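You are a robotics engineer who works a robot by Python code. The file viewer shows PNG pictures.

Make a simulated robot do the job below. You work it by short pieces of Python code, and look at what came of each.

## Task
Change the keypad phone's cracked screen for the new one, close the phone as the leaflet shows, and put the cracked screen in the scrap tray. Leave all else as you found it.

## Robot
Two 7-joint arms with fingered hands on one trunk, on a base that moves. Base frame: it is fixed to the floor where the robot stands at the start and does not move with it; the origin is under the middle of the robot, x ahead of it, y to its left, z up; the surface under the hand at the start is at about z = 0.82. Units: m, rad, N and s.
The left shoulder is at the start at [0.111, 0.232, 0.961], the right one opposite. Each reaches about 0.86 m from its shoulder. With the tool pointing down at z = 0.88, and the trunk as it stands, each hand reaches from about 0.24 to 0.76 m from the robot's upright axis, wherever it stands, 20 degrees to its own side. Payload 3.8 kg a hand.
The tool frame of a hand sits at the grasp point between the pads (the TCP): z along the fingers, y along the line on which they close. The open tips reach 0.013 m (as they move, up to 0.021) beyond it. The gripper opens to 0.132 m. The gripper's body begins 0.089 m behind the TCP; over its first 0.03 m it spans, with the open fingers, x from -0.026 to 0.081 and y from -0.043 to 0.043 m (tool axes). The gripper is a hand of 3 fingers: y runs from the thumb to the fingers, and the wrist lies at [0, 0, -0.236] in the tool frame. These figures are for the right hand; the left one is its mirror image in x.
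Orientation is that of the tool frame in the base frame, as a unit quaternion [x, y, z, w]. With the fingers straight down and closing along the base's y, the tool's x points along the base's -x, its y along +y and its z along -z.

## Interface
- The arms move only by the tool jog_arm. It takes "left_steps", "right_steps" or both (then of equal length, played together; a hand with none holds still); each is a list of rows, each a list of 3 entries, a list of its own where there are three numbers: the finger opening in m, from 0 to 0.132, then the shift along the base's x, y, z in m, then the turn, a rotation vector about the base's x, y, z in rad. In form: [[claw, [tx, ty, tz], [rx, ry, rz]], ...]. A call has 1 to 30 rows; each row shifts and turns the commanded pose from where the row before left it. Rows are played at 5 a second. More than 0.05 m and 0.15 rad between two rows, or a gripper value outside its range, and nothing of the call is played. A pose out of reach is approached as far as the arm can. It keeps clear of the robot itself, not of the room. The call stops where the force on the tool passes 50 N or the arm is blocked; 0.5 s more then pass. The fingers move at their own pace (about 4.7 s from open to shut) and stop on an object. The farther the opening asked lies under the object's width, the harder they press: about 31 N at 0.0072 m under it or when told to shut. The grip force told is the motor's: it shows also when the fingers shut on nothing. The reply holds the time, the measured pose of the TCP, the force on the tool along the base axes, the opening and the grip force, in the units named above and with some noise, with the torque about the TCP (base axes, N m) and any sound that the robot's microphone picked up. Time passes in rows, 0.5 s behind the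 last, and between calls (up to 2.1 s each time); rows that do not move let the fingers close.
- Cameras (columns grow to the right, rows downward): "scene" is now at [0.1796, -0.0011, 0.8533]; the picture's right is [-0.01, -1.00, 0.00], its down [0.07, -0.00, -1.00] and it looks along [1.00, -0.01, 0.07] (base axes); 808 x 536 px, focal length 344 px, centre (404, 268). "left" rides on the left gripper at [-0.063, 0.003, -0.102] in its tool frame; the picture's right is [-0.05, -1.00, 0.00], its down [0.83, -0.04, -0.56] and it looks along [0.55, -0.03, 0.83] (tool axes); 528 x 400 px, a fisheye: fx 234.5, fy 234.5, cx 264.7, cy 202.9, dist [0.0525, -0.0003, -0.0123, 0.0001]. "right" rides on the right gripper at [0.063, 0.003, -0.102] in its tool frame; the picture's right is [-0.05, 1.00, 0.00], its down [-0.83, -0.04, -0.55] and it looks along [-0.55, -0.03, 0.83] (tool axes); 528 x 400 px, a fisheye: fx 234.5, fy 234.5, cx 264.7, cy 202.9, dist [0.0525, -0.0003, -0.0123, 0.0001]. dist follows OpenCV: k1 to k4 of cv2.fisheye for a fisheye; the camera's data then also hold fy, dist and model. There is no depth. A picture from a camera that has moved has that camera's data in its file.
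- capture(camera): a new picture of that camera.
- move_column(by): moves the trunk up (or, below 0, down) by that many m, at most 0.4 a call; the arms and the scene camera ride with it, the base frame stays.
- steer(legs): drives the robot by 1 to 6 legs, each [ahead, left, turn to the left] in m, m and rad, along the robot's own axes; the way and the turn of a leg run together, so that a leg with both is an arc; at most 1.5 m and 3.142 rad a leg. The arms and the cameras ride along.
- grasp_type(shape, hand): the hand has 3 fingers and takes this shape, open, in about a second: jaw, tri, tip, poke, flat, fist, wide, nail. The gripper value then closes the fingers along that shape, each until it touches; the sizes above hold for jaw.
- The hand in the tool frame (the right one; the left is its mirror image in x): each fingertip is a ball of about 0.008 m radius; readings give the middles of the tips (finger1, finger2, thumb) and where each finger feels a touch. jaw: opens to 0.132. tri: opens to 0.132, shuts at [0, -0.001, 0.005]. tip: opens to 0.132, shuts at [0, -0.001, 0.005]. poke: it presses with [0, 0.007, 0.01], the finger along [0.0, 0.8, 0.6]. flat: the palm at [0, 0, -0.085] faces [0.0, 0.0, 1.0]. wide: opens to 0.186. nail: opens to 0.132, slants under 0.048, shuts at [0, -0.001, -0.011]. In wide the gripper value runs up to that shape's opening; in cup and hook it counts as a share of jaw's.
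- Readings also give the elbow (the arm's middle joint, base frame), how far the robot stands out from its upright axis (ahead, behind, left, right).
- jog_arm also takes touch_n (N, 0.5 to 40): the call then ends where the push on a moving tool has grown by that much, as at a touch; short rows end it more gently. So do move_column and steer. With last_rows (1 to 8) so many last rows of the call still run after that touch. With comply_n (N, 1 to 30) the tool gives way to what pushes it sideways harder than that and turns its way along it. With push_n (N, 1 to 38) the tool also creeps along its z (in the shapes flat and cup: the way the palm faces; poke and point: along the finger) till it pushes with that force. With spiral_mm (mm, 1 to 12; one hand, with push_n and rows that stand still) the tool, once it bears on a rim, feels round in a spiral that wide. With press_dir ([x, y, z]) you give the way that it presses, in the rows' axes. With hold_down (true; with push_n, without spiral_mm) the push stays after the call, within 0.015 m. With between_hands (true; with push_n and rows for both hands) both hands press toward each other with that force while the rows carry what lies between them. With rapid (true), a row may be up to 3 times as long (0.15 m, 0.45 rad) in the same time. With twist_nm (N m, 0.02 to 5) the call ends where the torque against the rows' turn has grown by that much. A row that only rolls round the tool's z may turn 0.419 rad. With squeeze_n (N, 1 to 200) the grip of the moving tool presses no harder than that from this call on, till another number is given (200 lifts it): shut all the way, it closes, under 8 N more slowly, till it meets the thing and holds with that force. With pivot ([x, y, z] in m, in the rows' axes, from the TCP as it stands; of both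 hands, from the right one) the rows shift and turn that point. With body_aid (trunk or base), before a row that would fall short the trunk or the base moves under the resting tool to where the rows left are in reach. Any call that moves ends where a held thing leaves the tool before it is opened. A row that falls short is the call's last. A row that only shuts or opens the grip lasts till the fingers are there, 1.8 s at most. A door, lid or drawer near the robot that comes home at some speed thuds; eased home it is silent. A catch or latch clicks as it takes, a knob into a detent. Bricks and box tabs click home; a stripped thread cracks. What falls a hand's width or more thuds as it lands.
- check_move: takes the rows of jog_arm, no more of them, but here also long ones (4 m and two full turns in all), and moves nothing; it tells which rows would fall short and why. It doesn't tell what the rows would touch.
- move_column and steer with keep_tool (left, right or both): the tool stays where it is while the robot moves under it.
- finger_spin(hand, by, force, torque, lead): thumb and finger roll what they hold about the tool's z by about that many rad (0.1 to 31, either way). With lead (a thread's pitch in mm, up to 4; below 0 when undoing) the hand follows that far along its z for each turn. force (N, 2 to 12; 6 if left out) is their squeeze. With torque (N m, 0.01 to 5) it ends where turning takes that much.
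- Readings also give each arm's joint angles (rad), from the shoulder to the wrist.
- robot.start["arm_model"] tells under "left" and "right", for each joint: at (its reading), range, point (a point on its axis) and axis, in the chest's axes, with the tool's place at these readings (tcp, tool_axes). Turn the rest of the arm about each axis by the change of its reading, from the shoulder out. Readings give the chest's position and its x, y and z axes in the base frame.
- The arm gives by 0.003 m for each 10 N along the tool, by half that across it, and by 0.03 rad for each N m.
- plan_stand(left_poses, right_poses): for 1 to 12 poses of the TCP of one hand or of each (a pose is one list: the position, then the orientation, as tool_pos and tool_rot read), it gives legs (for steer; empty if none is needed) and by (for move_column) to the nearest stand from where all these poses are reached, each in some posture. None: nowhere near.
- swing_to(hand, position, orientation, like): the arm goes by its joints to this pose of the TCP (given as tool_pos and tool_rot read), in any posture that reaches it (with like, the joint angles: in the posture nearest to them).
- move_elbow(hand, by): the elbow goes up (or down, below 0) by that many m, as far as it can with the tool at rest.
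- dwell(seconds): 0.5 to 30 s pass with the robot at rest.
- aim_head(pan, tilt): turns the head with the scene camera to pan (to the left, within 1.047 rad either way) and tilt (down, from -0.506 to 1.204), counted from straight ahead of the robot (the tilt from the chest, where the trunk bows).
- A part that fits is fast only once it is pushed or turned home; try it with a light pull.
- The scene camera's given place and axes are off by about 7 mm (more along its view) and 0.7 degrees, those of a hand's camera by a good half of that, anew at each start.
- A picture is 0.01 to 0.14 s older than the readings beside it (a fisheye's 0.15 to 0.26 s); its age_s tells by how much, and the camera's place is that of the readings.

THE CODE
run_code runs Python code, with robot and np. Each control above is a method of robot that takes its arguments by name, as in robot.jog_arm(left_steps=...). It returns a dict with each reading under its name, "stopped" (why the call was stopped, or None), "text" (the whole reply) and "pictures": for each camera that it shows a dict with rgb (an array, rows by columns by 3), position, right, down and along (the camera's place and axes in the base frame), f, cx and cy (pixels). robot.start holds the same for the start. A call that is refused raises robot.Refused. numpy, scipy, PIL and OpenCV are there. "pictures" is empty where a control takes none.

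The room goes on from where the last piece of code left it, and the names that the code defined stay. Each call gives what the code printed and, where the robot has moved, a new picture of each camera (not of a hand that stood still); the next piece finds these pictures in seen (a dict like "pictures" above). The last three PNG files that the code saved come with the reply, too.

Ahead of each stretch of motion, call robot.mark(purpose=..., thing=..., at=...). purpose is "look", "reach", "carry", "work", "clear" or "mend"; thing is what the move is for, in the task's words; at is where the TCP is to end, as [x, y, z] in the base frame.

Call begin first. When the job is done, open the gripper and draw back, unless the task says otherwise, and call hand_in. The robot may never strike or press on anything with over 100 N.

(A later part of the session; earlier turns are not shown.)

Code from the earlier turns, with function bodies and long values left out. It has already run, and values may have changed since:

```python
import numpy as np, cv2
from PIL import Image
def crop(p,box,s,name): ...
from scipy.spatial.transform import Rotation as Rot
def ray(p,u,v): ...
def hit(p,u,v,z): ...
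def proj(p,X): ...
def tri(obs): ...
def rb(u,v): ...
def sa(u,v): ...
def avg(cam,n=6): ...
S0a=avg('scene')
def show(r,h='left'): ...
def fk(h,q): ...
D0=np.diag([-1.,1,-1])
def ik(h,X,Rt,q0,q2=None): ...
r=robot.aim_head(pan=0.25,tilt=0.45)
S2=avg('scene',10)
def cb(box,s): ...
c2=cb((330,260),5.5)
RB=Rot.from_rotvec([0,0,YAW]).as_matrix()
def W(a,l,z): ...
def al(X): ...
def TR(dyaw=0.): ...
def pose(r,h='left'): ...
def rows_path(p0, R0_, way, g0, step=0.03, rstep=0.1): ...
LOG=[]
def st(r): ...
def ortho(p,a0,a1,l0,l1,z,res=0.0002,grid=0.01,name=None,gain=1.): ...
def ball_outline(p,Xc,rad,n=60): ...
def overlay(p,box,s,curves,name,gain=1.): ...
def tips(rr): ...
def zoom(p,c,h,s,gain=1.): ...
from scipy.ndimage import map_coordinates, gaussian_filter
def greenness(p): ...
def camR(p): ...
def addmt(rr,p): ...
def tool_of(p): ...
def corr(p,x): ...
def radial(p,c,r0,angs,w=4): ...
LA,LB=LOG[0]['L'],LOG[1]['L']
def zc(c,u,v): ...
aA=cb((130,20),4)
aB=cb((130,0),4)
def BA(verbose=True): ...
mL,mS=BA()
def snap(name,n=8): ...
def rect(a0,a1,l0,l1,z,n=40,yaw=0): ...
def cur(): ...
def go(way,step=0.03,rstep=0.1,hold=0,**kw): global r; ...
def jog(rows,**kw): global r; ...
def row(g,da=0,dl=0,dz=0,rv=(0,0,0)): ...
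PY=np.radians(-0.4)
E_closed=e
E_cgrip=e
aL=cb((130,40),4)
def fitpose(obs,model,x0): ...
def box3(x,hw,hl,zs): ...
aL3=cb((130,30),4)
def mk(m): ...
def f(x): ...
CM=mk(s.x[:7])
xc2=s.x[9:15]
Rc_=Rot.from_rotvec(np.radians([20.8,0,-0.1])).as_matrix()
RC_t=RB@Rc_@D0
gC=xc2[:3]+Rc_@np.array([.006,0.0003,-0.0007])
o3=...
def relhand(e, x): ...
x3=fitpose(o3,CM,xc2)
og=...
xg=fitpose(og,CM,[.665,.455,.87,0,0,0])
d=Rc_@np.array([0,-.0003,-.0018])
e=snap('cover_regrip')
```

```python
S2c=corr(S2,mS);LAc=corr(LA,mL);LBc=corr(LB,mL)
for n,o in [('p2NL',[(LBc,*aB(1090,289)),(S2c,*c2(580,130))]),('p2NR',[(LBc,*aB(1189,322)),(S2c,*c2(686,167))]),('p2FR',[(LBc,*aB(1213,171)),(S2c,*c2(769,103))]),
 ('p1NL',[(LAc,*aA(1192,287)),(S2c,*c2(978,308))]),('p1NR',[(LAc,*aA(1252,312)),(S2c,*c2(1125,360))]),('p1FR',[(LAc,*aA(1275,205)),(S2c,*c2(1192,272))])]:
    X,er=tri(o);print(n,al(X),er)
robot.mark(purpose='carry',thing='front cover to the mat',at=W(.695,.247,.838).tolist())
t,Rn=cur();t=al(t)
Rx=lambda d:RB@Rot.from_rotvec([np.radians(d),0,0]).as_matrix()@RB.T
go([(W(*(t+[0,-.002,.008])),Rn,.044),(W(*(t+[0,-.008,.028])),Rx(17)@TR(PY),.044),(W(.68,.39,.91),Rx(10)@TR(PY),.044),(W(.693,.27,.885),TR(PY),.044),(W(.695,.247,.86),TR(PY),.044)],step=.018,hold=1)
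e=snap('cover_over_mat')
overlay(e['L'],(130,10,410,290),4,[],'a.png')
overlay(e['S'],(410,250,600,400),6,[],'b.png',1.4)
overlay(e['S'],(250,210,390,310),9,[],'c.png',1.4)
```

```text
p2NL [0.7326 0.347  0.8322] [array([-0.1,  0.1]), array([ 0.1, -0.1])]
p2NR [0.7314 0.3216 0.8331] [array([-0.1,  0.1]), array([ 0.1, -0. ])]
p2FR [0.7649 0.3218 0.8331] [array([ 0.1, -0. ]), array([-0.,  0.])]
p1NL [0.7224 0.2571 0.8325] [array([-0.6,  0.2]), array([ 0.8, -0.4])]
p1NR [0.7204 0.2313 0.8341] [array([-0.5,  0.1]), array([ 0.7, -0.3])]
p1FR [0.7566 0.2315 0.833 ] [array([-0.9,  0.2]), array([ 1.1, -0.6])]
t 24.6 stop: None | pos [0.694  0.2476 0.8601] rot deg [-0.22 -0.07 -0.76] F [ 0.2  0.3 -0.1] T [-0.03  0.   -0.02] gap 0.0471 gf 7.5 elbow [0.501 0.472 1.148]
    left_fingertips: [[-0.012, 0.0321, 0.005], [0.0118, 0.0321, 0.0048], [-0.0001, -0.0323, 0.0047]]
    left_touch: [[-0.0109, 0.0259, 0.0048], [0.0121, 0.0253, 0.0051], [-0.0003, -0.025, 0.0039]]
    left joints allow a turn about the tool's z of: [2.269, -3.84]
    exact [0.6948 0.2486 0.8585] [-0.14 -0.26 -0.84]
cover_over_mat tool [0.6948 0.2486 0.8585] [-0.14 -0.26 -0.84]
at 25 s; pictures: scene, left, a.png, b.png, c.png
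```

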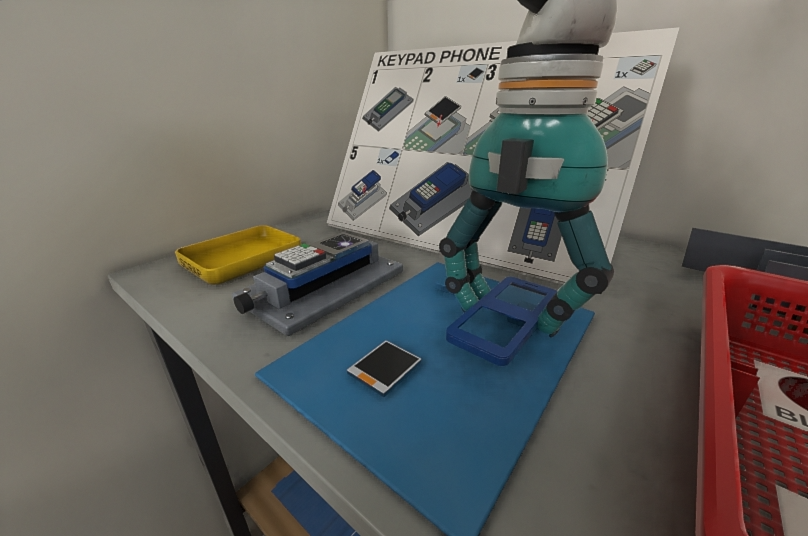

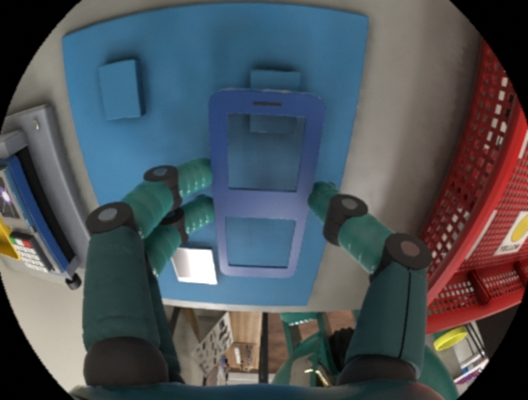

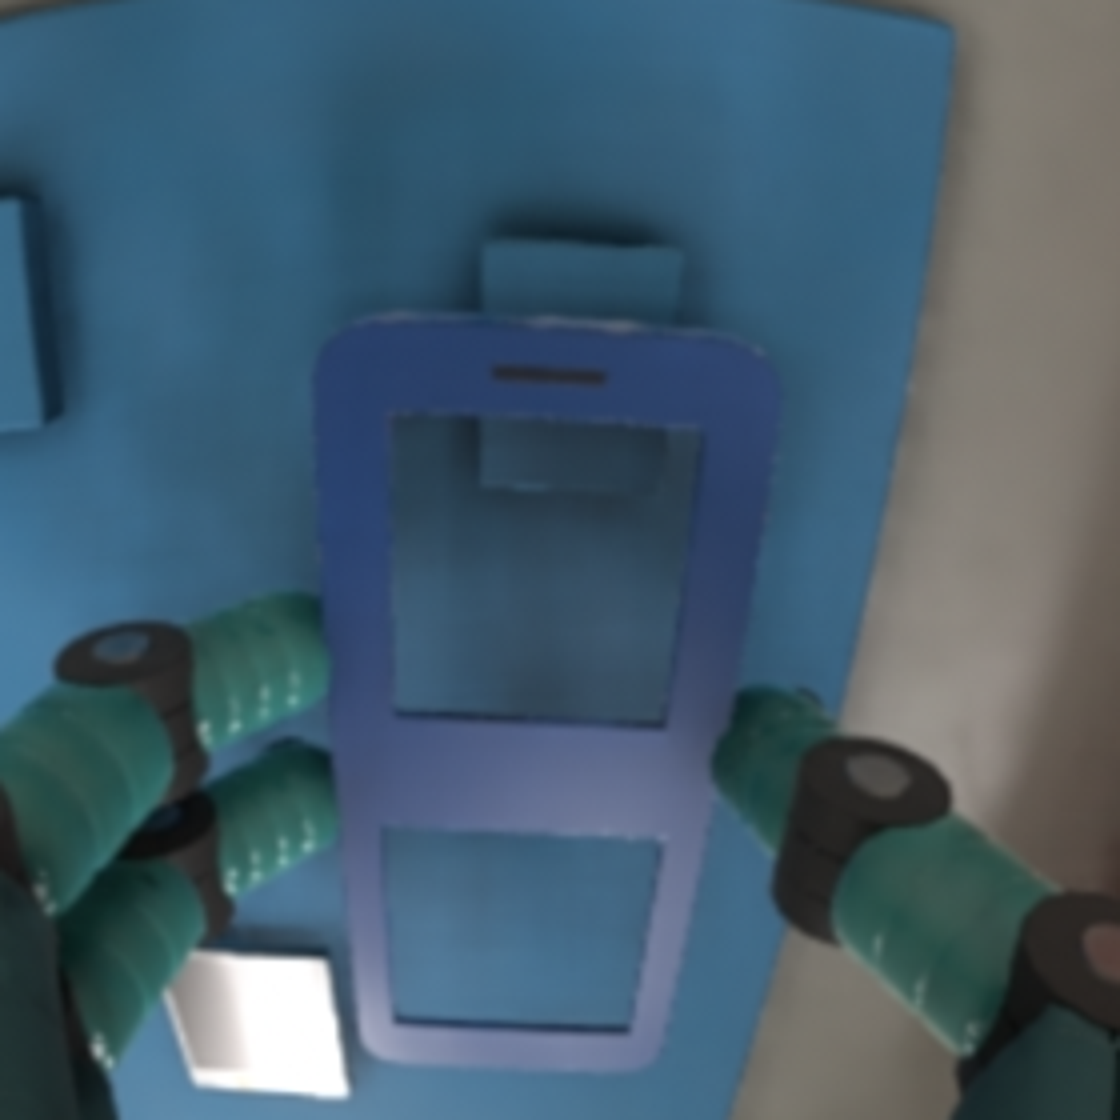

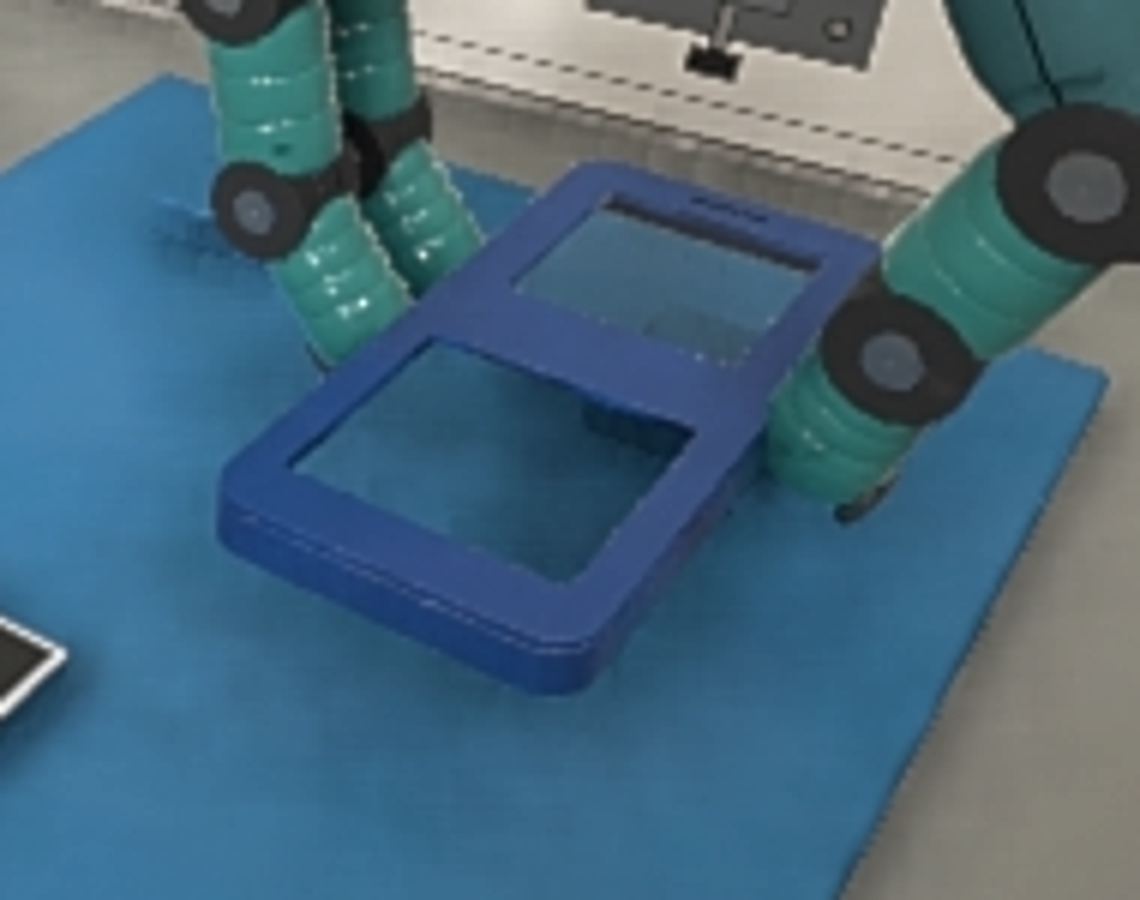

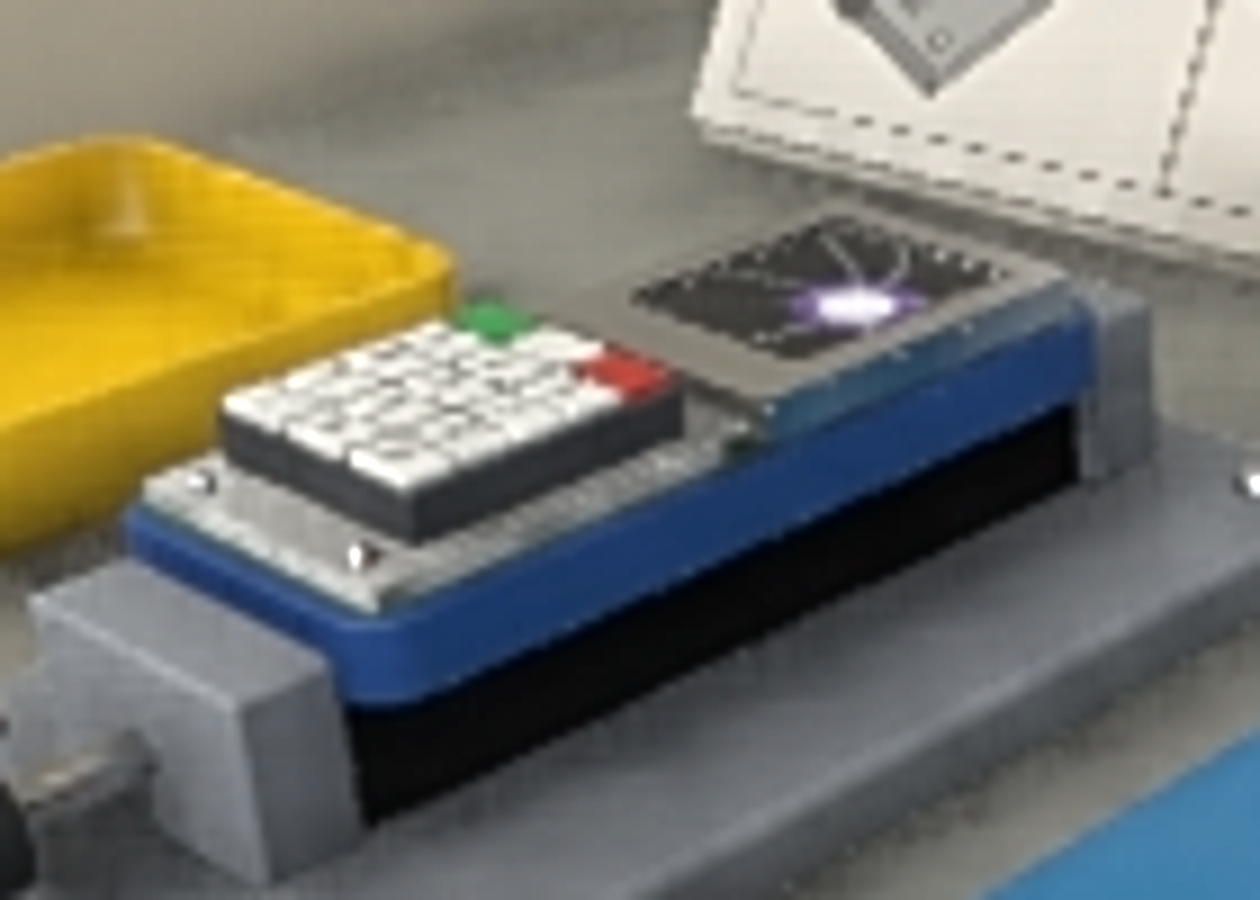

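```python
aL4=cb((130,10),4);aS4=cb((410,250),6)
o4=[(e['L'],n,aL4(*uv)) for n,uv in [('sFL',(389,412)),('sFR',(706,428)),('sNR',(668,730)),('sNL',(393,718)),('kFL',(381,826)),('kFR',(664,838)),('kNR',(632,1034)),('kNL',(391,1024)),('slot',(549,374))]]
x4=fitpose(o4,CM,[.69,.247,.858,0,0,0]);print(relhand(e,x4))
o4s=[(e['S'],n,aS4(*uv)) for n,uv in [('sFL',(610,190)),('sFR',(824,262)),('sNL',(510,287)),('kFL',(432,336)),('kFR',(700,431)),('kNR',(565,587)),('kNL',(284,464))]]
x5=fitpose(o4s,CM,x4);print(relhand(e,x5));x6=fitpose(o4+o4s,CM,x4);print(relhand(e,x6))
def vert(p,uv,a,l):
    d=ray(p,*uv);o=p['position'];X=W(a,l,0);k=((X-o)[:2]@d[:2])/(d[:2]@d[:2]);return o[2]+k*d[2]
print('pad1 foot',vert(S2c,c2(1122,390),.7204,.2313),vert(S2c,c2(1125,360),.7204,.2313),'pad2 foot',vert(S2c,c2(686,193),.7314,.3216))
X=al(hit(e['S'],*aS4(400,580),x6[2]));print(X,'cover rim',vert(e['S'],aS4(398,634),X[0],X[1]))
X=al(hit(S2c,*c2(298,738),.83));print('screen',X,vert(S2c,c2(298,755),X[0],X[1]))
print('nail',al(tri([(e['S'],*aS4(843,520)),(e['L'],*aL4(800,692))])[0]),al(tri([(e['S'],*aS4(828,445)),(e['L'],*aL4(772,748))])[0]))
ortho(e['L'],.68,.80,.18,.37,.833,name='a.png',gain=1.4)
crop(S0a,(440,290,560,325),11,'b.png')
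```

```text
[0.6903 0.2498 0.8602] [-0.4139 -0.6453 -1.312 ] [-0.3 -0.1  0.   0.3 -0.8 -0.3  0.2 -0.4 -0.1  0.4  0.3  0.5 -0.4 -0.2  0.7  0.1  0.4 -0.2]
(array([-0.0046,  0.0012,  0.0017]), array([-0.2755, -0.39  , -0.4678]))
[0.6905 0.2484 0.8588] [-0.0936 -0.1139 -0.9664] [ 0.2  0.4  0.2 -0.3 -0.8  0.1  0.3 -0.6 -0.3  0.2  0.1  0.1  0.1  0.1]
(array([-0.0043, -0.0003,  0.0003]), array([ 0.0417,  0.1434, -0.1223]))
[0.6899 0.2494 0.8592] [-0.3927 -0.1631 -0.9983] [ 0.6  0.3 -0.2  0.2 -0.3 -0.9  1.2 -0.7  1.1  0.2  0.9 -0.1  0.6 -0.6  1.9 -0.1  0.6  0.1 -0.9  0.  -1.1 -0.9 -2.1 -0.3 -1.  -1.  -1.7 -0.5 -1.5
 -0.6 -1.5 -0.4]
(array([-0.0049,  0.0007,  0.0007]), array([-0.2572,  0.092 , -0.1536]))
pad1 foot 0.8276874542902043 0.8335832472836574 pad2 foot 0.8271889177435915
[0.6306 0.2457 0.8592] cover rim 0.8511659684942772
screen [0.5778 0.2876 0.83  ] 0.8270161845894062
nail [0.697  0.2114 0.8442] [0.6948 0.2163 0.8557]
Traceback (most recent call last):
  File "code29", line 13, in <module>
    ortho(e['L'],.68,.80,.18,.37,.833,name='a.png',gain=1.4)
    ~~~~~^^^^^^^^^^^^^^^^^^^^^^^^^^^^^^^^^^^^^^^^^^^^^^^^^^^
  File "code12", line 13, in ortho
    y=int(round((a1-a)/res));o[y,::4]=(255,255,0);cv2.putText(o,'%.0f'%(a*1000),(2,y-2),0,0.45,(255,255,0),1)
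                             ~^^^^^^^
IndexError: index 600 is out of bounds for axis 0 with size 600
at 25 s; pictures: none, as the robot has not moved
```

```python
import inspect
def ortho(p,a0,a1,l0,l1,z,res=0.0002,grid=0.01,name=None,gain=1.):
    A=np.arange(a1,a0,-res);Lx=np.arange(l1,l0,-res)
    LL,AA=np.meshgrid(Lx,A)
    X=np.stack([AA,LL,np.full_like(AA,z)],-1)@RB.T
    uv=proj(p,X).astype(np.float32)
    o=cv2.remap(p['rgb'],uv[...,0],uv[...,1],cv2.INTER_CUBIC)
    if gain!=1: o=np.clip(o*gain,0,255).astype(np.uint8)
    if grid:
        for a in np.arange(np.ceil(a0/grid)*grid,a1,grid):
            y=int(round((a1-a)/res))
            if y<o.shape[0]: o[y,::4]=(255,255,0);cv2.putText(o,'%.0f'%(a*1000),(2,y-2),0,0.45,(255,255,0),1)
        for l in np.arange(np.ceil(l0/grid)*grid,l1,grid):
            x=int(round((l1-l)/res))
            if x<o.shape[1]: o[::4,x]=(255,255,0);cv2.putText(o,'%.0f'%(l*1000),(x+2,12),0,0.45,(255,255,0),1)
    if name: Image.fromarray(o).save(name)
    return o
def HR(rx=0,ry=0,rz=-0.4): return RB@Rot.from_rotvec(np.radians([rx,ry,rz])).as_matrix()@D0
go([(W(.693,.2445,.847),HR(-0.5,-3),.044),(W(.693,.2445,.844),HR(-0.5,-3),.044)]+[(W(.693,.2445,z),HR(-0.5,-3),.044) for z in np.arange(.843,.8355,-.001)],step=.005,touch_n=2)
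e=snap('cover_down')
overlay(e['L'],(130,10,410,290),4,[],'a.png')
overlay(e['S'],(410,270,600,420),6,[],'b.png',1.5)
```

```text
t 27.3 stop: None | pos [0.6959 0.2432 0.8399] rot deg [-0.28 -2.5  -0.29] F [ 0.1 -0.3  2.3] T [0.06 0.02 0.  ] gap 0.0471 gf 8.2 elbow [0.497 0.47  1.14 ]
    left_fingertips: [[-0.012, 0.0321, 0.005], [0.0118, 0.0321, 0.0048], [-0.0001, -0.0323, 0.0047]]
    left_touch: [[-0.0114, 0.0264, 0.0049], [0.013, 0.0294, 0.0092], [0.0007, -0.0257, 0.0041]]
    left joints allow a turn about the tool's z of: [2.443, -3.84]
    exact [0.6932 0.2436 0.839 ] [-0.58 -2.52 -0.22]
cover_down tool [0.6932 0.2436 0.839 ] [-0.58 -2.52 -0.22]
at 27 s; pictures: scene, left, a.png, b.png
```

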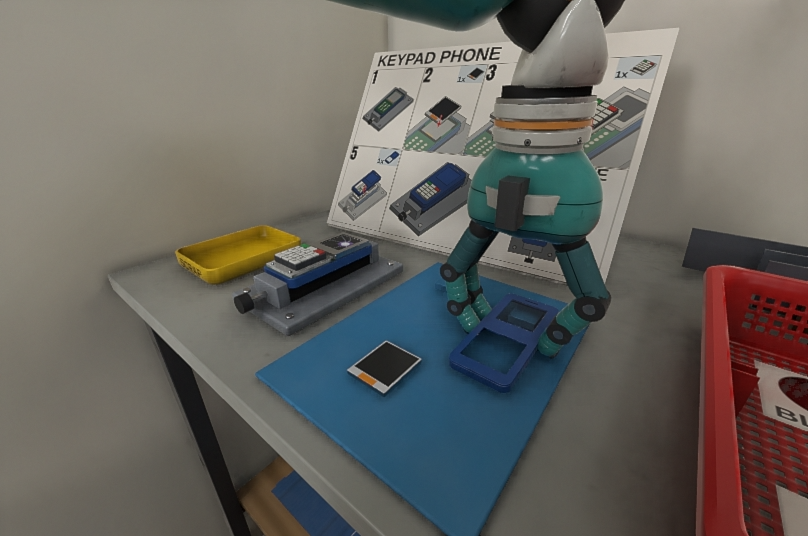

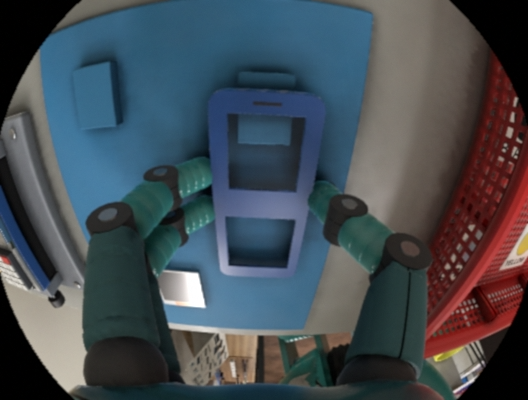

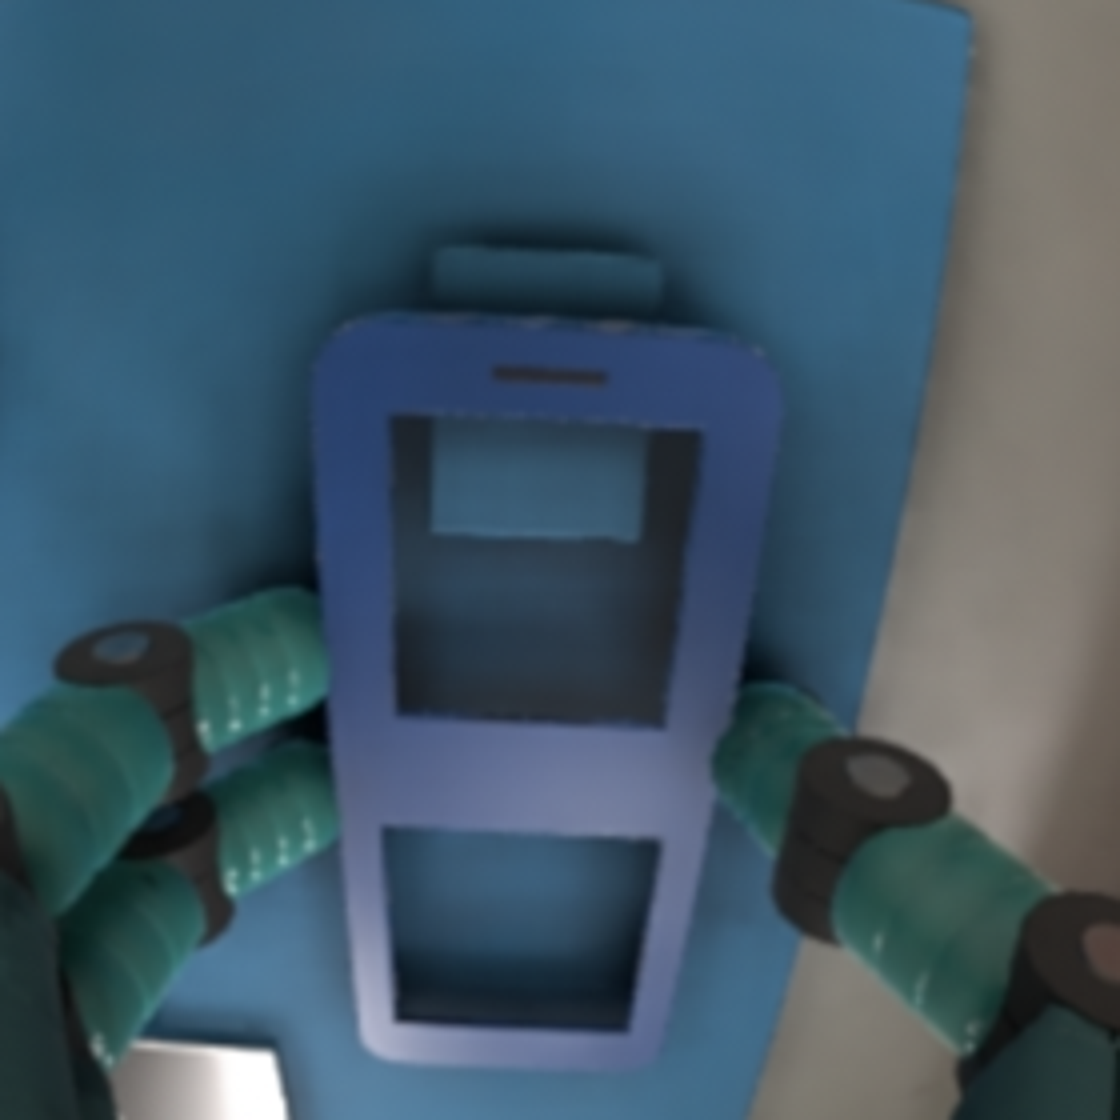

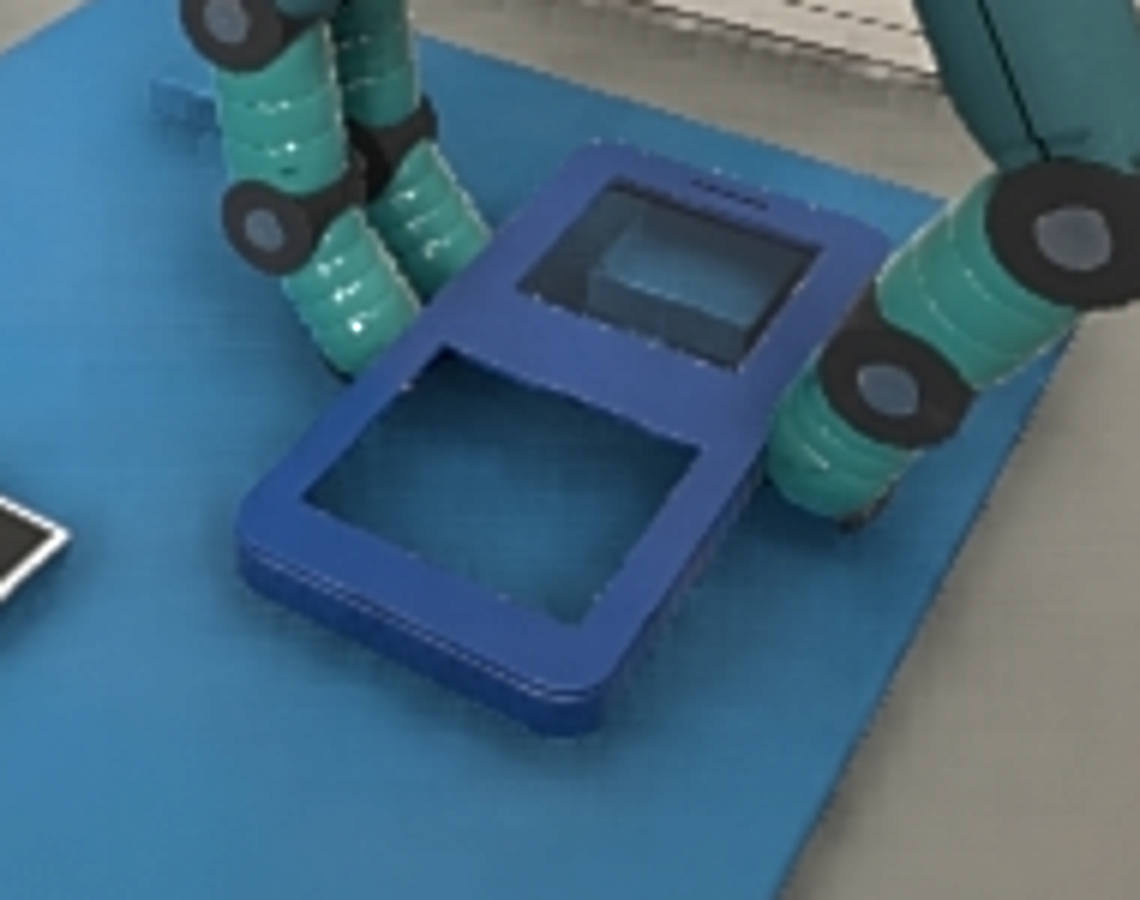

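```python
E_cdown=e
robot.mark(purpose='clear',thing='front cover',at=W(.693,.245,.87).tolist())
jog([row(.052),row(.058,dz=.0005),row(.060,dz=.002),row(.060,dz=.008),row(.060,dz=.012),row(.060,dz=.012)])
e=snap('cover_left');E_cleft=e
overlay(e['S'],(410,270,600,420),6,[],'b.png',1.5)
robot.mark(purpose='reach',thing='keypad',at=W(.636,.4555,.875).tolist())
go([(W(.675,.31,.905),HR(0,-2),.056),(W(.645,.42,.915),HR(),.056),(W(.637,.4555,.905),HR(),.056)],step=.022,hold=2)
e=snap('key_hover')
ortho(e['L'],.5905,.735,.415,.495,.864,res=.00015,name='a.png')
overlay(e['L'],(170,40,360,260),5,[],'c.png')
```

```text
t 29.6 stop: None | pos [0.6927 0.2442 0.8722] rot deg [-0.39 -2.53 -0.29] F [-0.4 -0.4  0.2] T [-0.04 -0.01  0.03] gap 0.0596 gf 0.0 elbow [0.493 0.473 1.159]
    left_fingertips: [[-0.0114, 0.0374, 0.0041], [0.0119, 0.0383, 0.0045], [-0.0001, -0.0398, 0.0038]]
    left joints allow a turn about the tool's z of: [2.269, -3.491]
    exact [0.6937 0.2436 0.8726] [-0.42 -2.54 -0.24]
cover_left tool [0.6937 0.2436 0.8726] [-0.42 -2.54 -0.24]
t 32.6 stop: None | pos [0.6359 0.4559 0.9053] rot deg [-0.04 -0.62 -0.29] F [-0.5 -0.1  0.1] T [ 0.    0.   -0.03] gap 0.0555 gf 0.2 elbow [0.367 0.589 1.187]
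    left_mean force: [0.6, -0.02, 0.08]
    left_fingertips: [[-0.0123, 0.0361, 0.0052], [0.0117, 0.0357, 0.0046], [-0.0002, -0.0367, 0.0038]]
    left joints allow a turn about the tool's z of: [1.92, -4.014]
    exact [0.6352 0.4564 0.9055] [ 0.04 -0.67 -0.32]
key_hover tool [0.6352 0.4564 0.9055] [ 0.04 -0.67 -0.32]
at 33 s; pictures: scene, left, b.png, a.png, c.png
```

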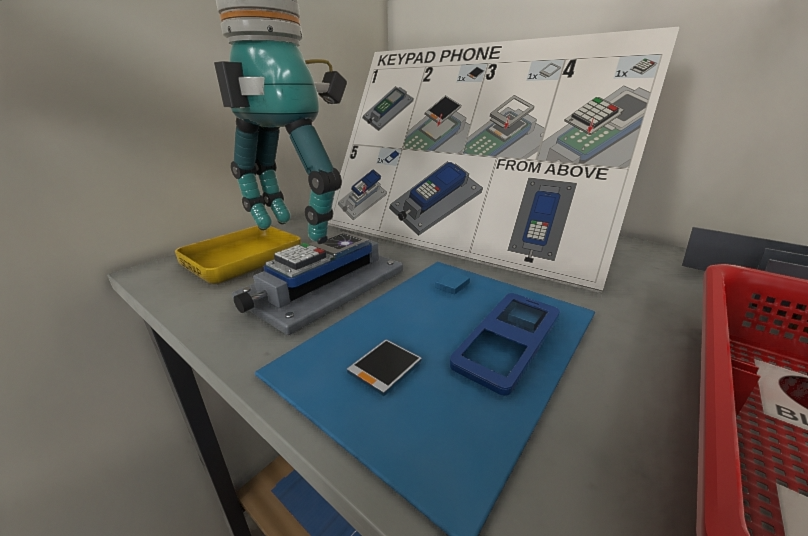

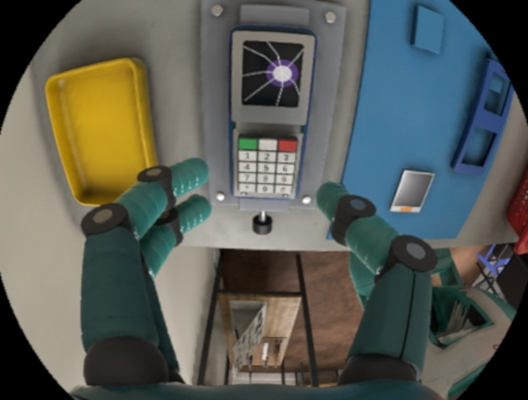

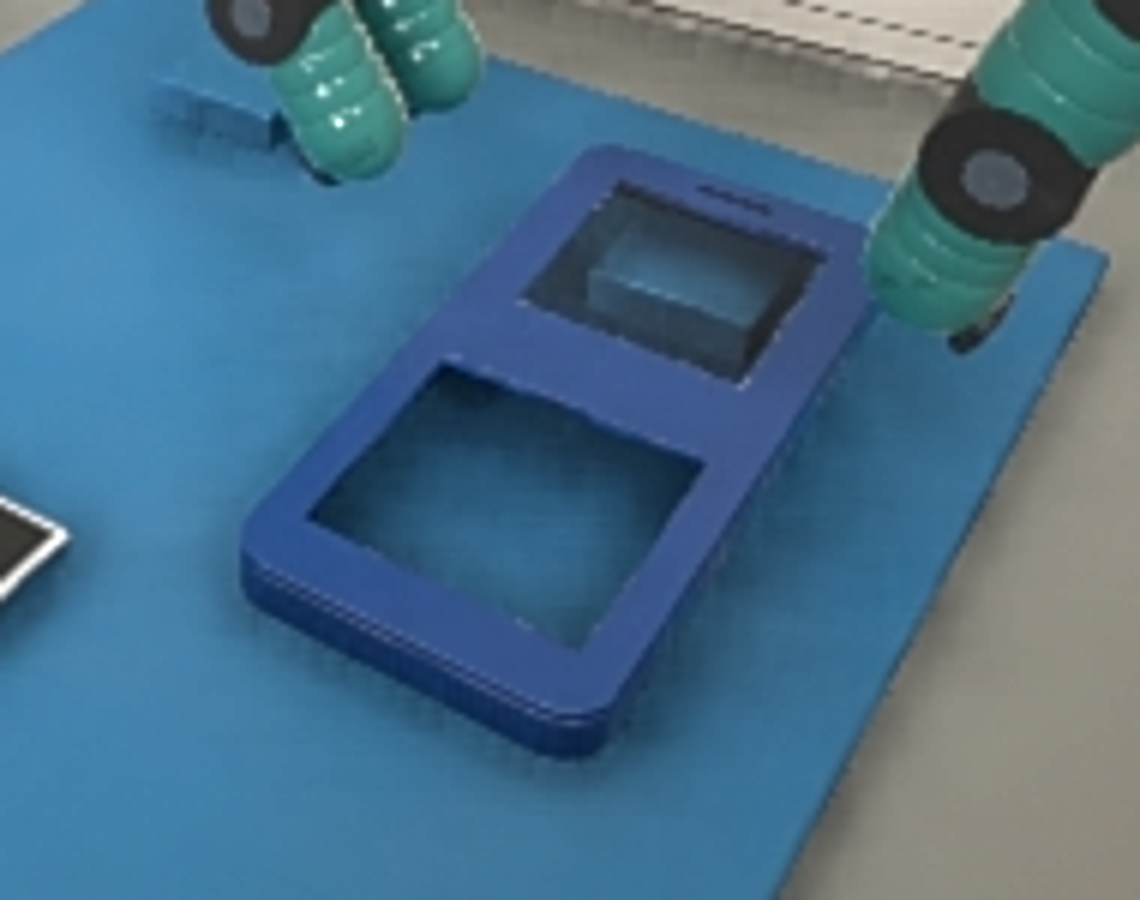

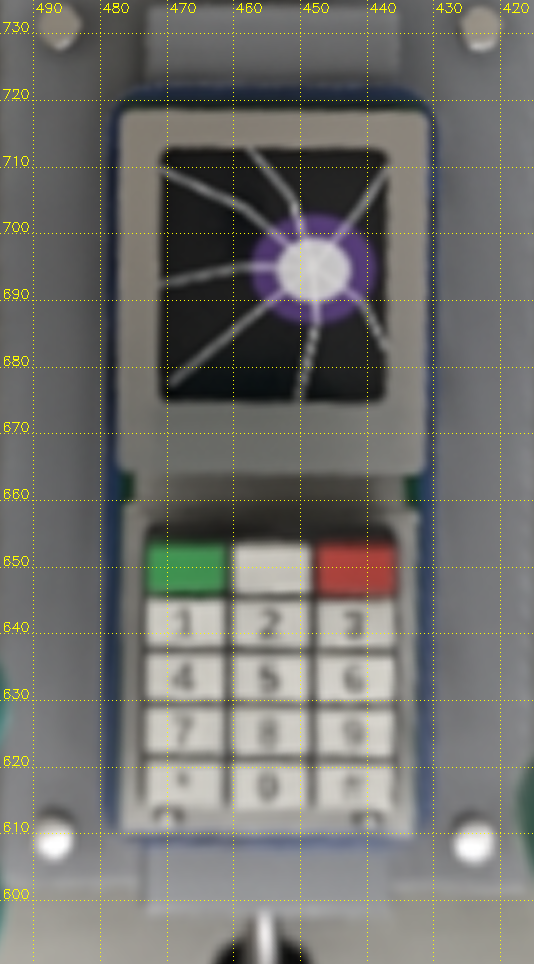

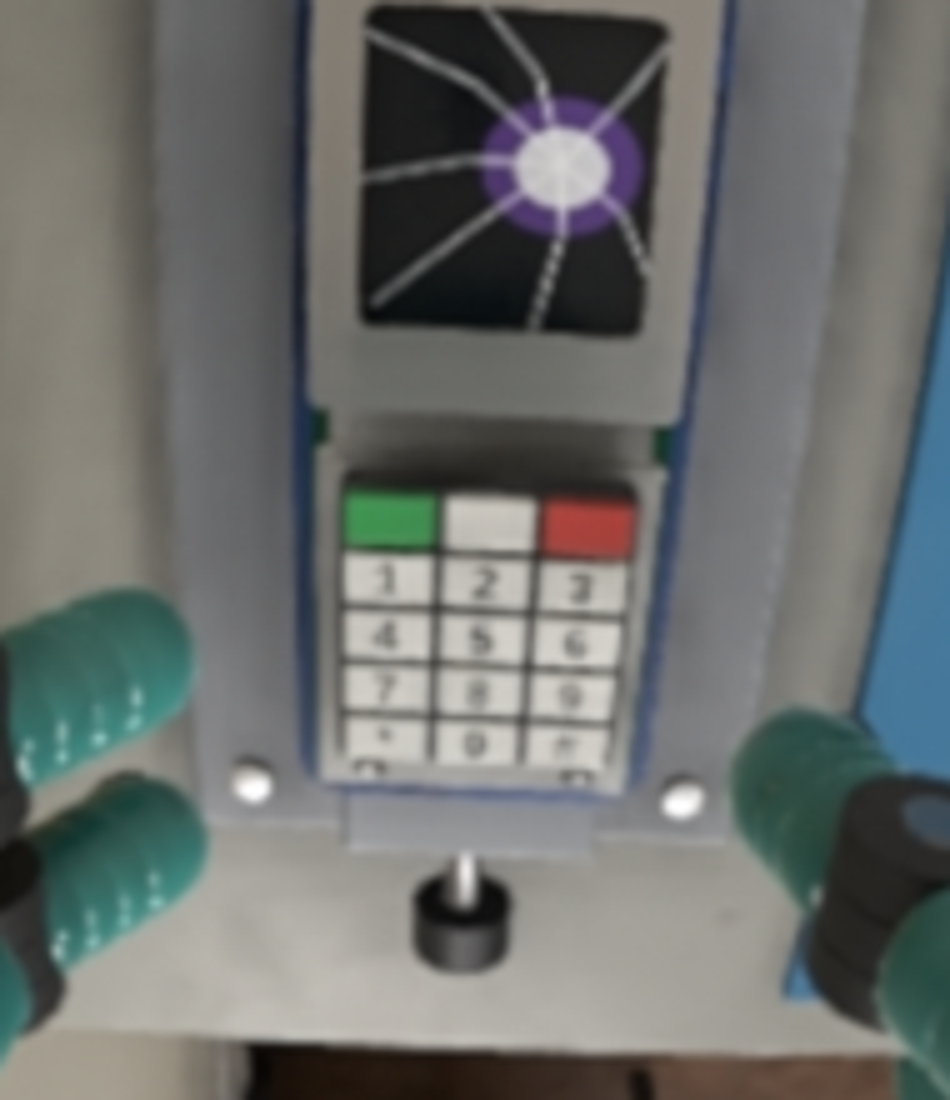

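```python
E_keyh=e
go([(W(.637,.4552,.887),HR(),.037)],step=.006,hold=2)
e=snap('key_pre')
ortho(e['L'],.5905,.735,.415,.495,.872,res=.00015,name='a.png')
overlay(e['L'],(170,40,360,260),5,[],'c.png');overlay(e['S'],(240,200,380,310),9,[],'b.png',1.4)
```

```text
t 33.8 stop: None | pos [0.6389 0.4544 0.8875] rot deg [ 0.11  0.04 -0.29] F [-0.2 -1.  -0.3] T [ 0.01  0.01 -0.02] gap 0.0374 gf 0.1 elbow [0.375 0.585 1.181]
    left_mean force: [0.26, 0.02, 0.34]
    left_fingertips: [[-0.0118, 0.0256, 0.0063], [0.0125, 0.0267, 0.0056], [0.0001, -0.0258, 0.0037]]
    left joints allow a turn about the tool's z of: [1.92, -4.014]
    exact [0.6395 0.4553 0.8894] [ 0.11  0.13 -0.27]
key_pre tool [0.6395 0.4553 0.8894] [ 0.11  0.13 -0.27]
at 34 s; pictures: scene, left, a.png, c.png, b.png
```

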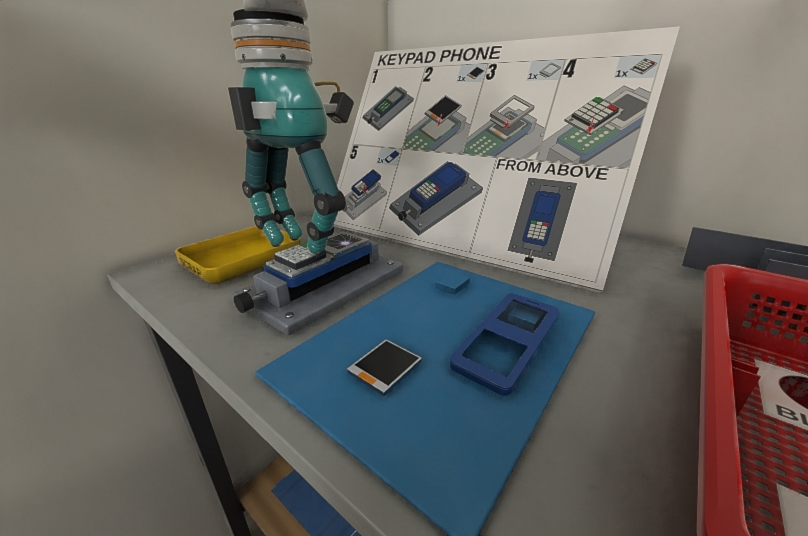

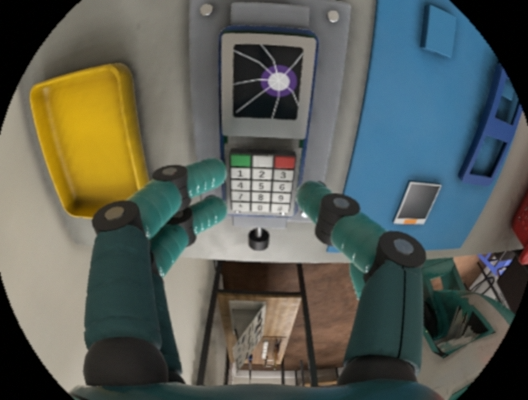

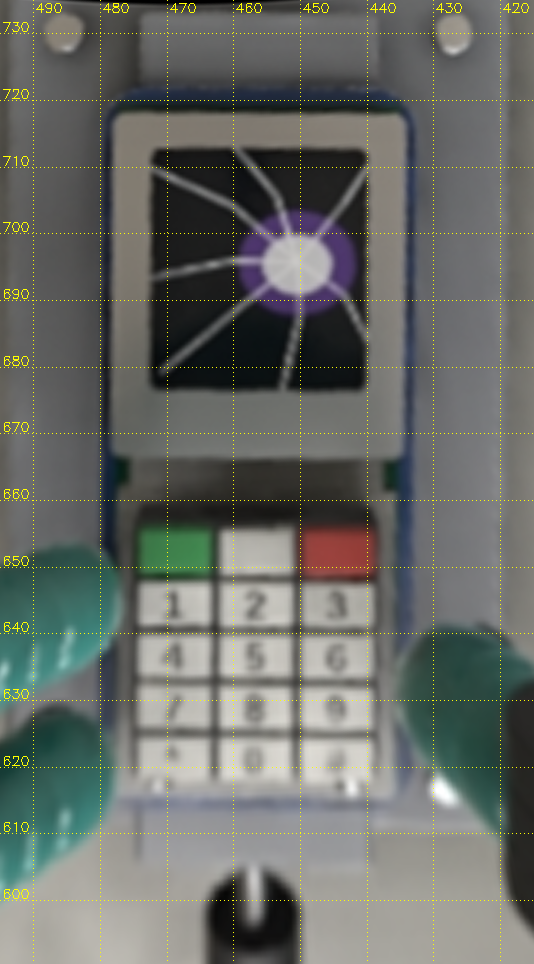

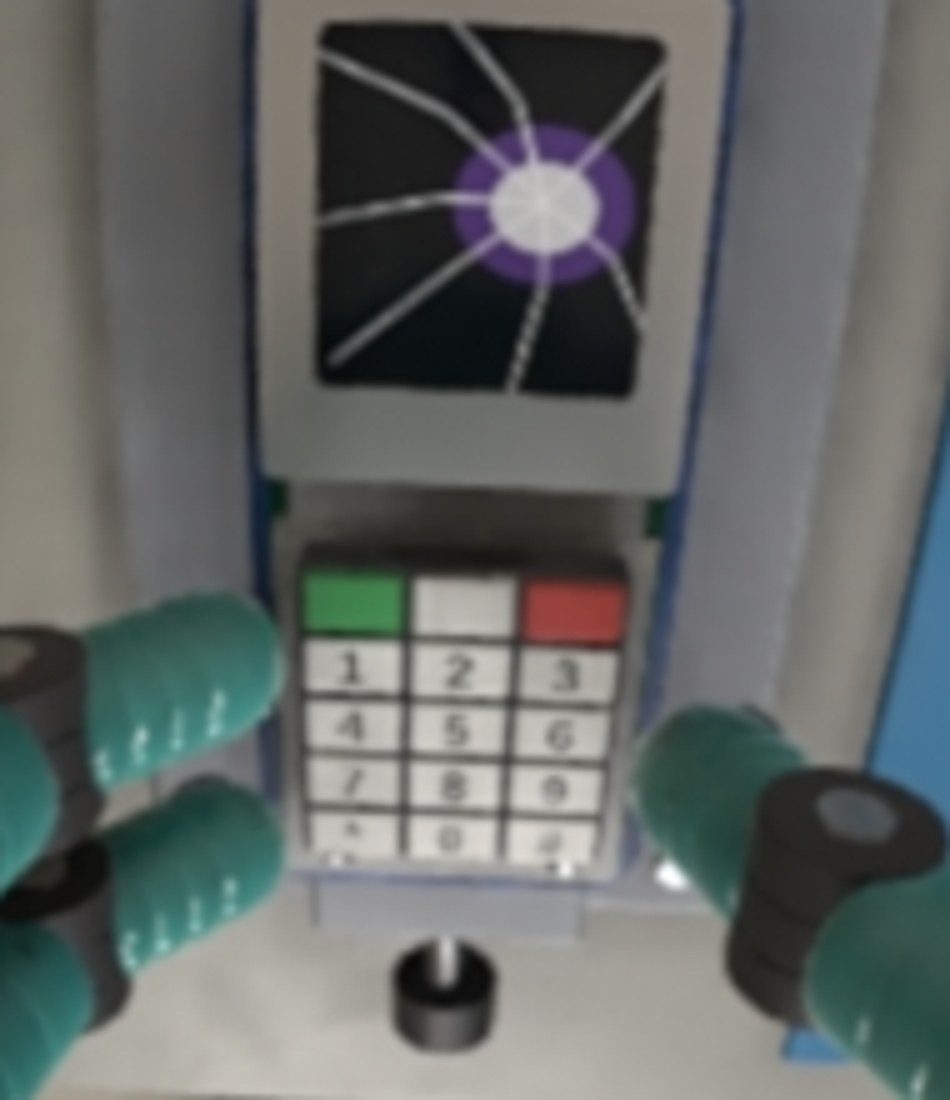

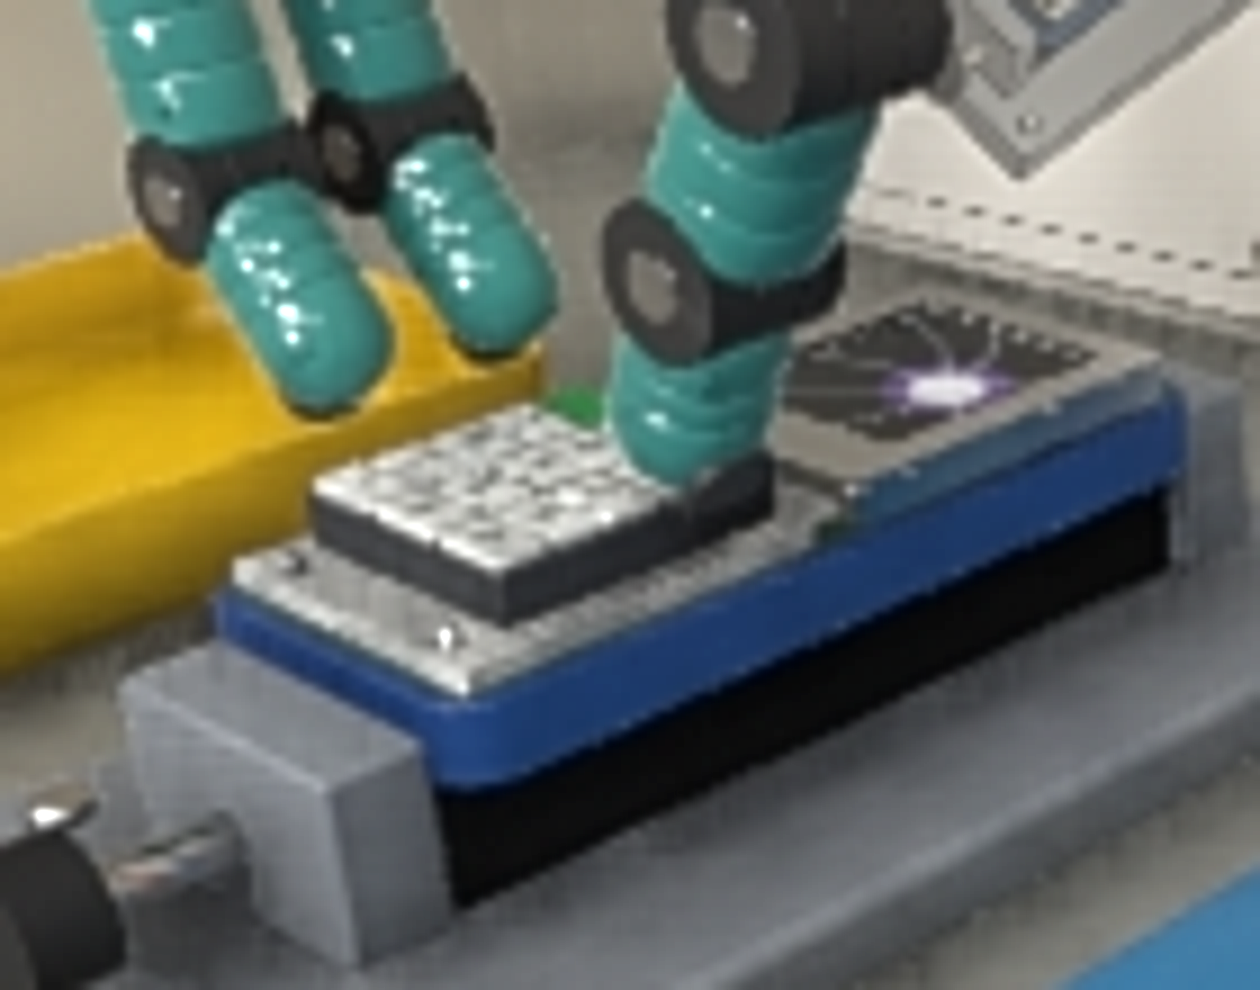

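```python
def feat(p,s,hp=5):
    f=np.log(p['rgb'].astype(np.float32)+25)
    return cv2.GaussianBlur(f,(0,0),s)
def samp(F,uv): return np.stack([map_coordinates(F[...,k],[uv[...,1],uv[...,0]],order=1,mode='nearest') for k in range(3)],-1)
def mkT(x,c):
    Rm=Rot.from_rotvec(x[3:]).as_matrix();T=np.eye(4);T[:3,:3]=Rm;T[:3,3]=c+x[:3]-Rm@c;return T
def align(ref,patches,p,x0=None,rs=0.002,res=.0005,scales=(3,1.5,.7),c=None,ts=(1,1,1),r0=None):
    G=[]
    for a0,a1,l0,l1,z in patches:
        LL,AA=np.meshgrid(np.arange(l0,l1,res),np.arange(a0,a1,res));G.append(np.stack([AA,LL,AA*0+z],-1))
    if c is None: c=np.mean([g.mean((0,1)) for g in G],0)
    c=np.array(c)
    x=np.zeros(6) if x0 is None else np.array(x0,float);xp=x.copy()
    def hpn(I):
        I=I-gaussian_filter(I,(8,8,0));return I/(I.std()+1e-6)
    for s_ in scales:
        Fr=feat(ref,s_);Fc=feat(p,s_);Ir=[hpn(samp(Fr,proj(ref,g@RB.T))) for g in G]
        def f(x):
            T=mkT(x,c)
            return np.concatenate([(hpn(samp(Fc,proj(p,(g@T[:3,:3].T+T[:3,3])@RB.T)))-I).ravel()*.25 for g,I in zip(G,Ir)]+[(x[3:]-xp[3:])/rs,(x[:3]-xp[:3])/np.array(ts)])
        for it in range(12):
            r0_=f(x);J=np.stack([(f(x+np.eye(6)[i]*h)-r0_)/h for i,h in enumerate([1e-4]*3+[2e-3]*3)],1)
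            w=1/np.sqrt(1+(r0_/.2)**2);w[-6:]=1
            dx=np.linalg.lstsq(J*w[:,None],-r0_*w,rcond=None)[0];x+=dx
            if np.abs(dx[:3]).max()<1e-5: break
    q=1-np.mean((f(x)[:-6]*4)**2)/2
    return x,mkT(x,c),q
def moved(p,T):
    # the picture with its camera moved by T (bench axes)
    q=dict(p);Rw=RB@T[:3,:3]@RB.T;q['position']=RB@(T[:3,:3]@al(p['position'])+T[:3,3])
    for k in('right','down','along'): q[k]=Rw@p[k]
    return q
def locate(e,ref,patches,**kw):
    x,T,q=align(ref,patches,e['L'],**kw);Ti=np.linalg.inv(T)
    e['Lt']=moved(e['L'],Ti);e['tt']=Ti[:3,:3]@al(e['t'])+Ti[:3,3];e['Rt']=RB@Ti[:3,:3]@RB.T@e['R']
    print(e['name'],'true tool',e['tt'],np.degrees(al(Rot.from_matrix(e['Rt']@TR().T).as_rotvec())).round(2),'ncc %.2f'%q,'cam-read',(al(e['t'])-e['tt'])*1000,'pos-read',(al(e['r']['left_tool_pos'])-e['tt'])*1000)
    return e['tt']
KEYS=(.620,.6545,.4385,.4725,.872);SCR=(.679,.710,.441,.470,.8655)
for x in LOG[2:]:
    if x['name'] in ('cover_z.915b','cover_pre','cover_grip','key_hover','key_pre'): locate(x,E_closed['L'],[KEYS,SCR])
```

```text
cover_z.915b true tool [0.6609 0.4551 0.9146] [ 0.18  0.19 -0.29] ncc 0.96 cam-read [-0.2666 -0.5229 -0.0863] pos-read [ 0.2387 -0.2283 -0.2856]
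cover_pre true tool [0.6636 0.4545 0.872 ] [-0.11 -0.33 -0.28] ncc 1.00 cam-read [0. 0. 0.] pos-read [-0.6272  0.7805  0.3494]
cover_grip true tool [0.6651 0.4564 0.8709] [-0.2  -0.28 -0.25] ncc 0.99 cam-read [0.4413 0.8736 1.3228] pos-read [-0.3579 -0.8145  1.2211]
key_hover true tool [0.6355 0.4574 0.906 ] [ 0.05 -0.71 -0.27] ncc 0.96 cam-read [-0.2849 -1.0091 -0.5456] pos-read [ 0.3891 -1.504  -0.7125]
key_pre true tool [0.6394 0.4544 0.8884] [ 0.11  0.11 -0.24] ncc 0.96 cam-read [0.1127 0.9385 1.0284] pos-read [-0.4361 -0.033  -0.911 ]
at 34 s; pictures: none, as the robot has not moved
```

```python
E_keypre=e
jog([row(.037,-.001,0,-.003)]*2+[row(.037,dz=-.002)]*2+[row(.037,dz=-.0008)]*8,touch_n=1.5)
e=snap('key_at');locate(e,E_closed['L'],[KEYS,SCR])
overlay(e['L'],(170,60,360,280),5,[],'c.png');overlay(e['S'],(240,200,380,310),9,[],'b.png',1.4)
```

```text
t 36.4 stop: stopped in row 10 (left hand): the force on the tool changed by as much as was asked; the commanded pose now lies on the row's line, as far along as the tool got | pos [0.6385 0.4543 0.8736] rot deg [ 0.22  0.07 -0.29] F [-0.4 -0.3  1.8] T [ 0.05 -0.03  0.01] gap 0.0379 gf 0.0 elbow [0.376 0.584 1.173]
    left_fingertips: [[-0.0118, 0.0256, 0.0063], [0.0125, 0.0267, 0.0056], [0.0001, -0.0273, 0.0036]]
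    left_touch: [[-0.0118, 0.0248, 0.0145], -, -]
    left joints allow a turn about the tool's z of: [1.92, -4.014]
    stopped in row 10 (left hand): the force on the tool changed by as much as was asked; the commanded pose now lies on the row's line, as far along as the tool got
    exact [0.6372 0.4548 0.8737] [ 0.22 -0.06 -0.35]
key_at tool [0.6372 0.4548 0.8737] [ 0.22 -0.06 -0.35]
key_at true tool [0.6376 0.455  0.8737] [ 0.24 -0.12 -0.75] ncc 0.94 cam-read [-0.4646 -0.1538  0.0488] pos-read [ 0.8402 -0.7041 -0.0711]
at 36 s; pictures: scene, left, c.png, b.png
```

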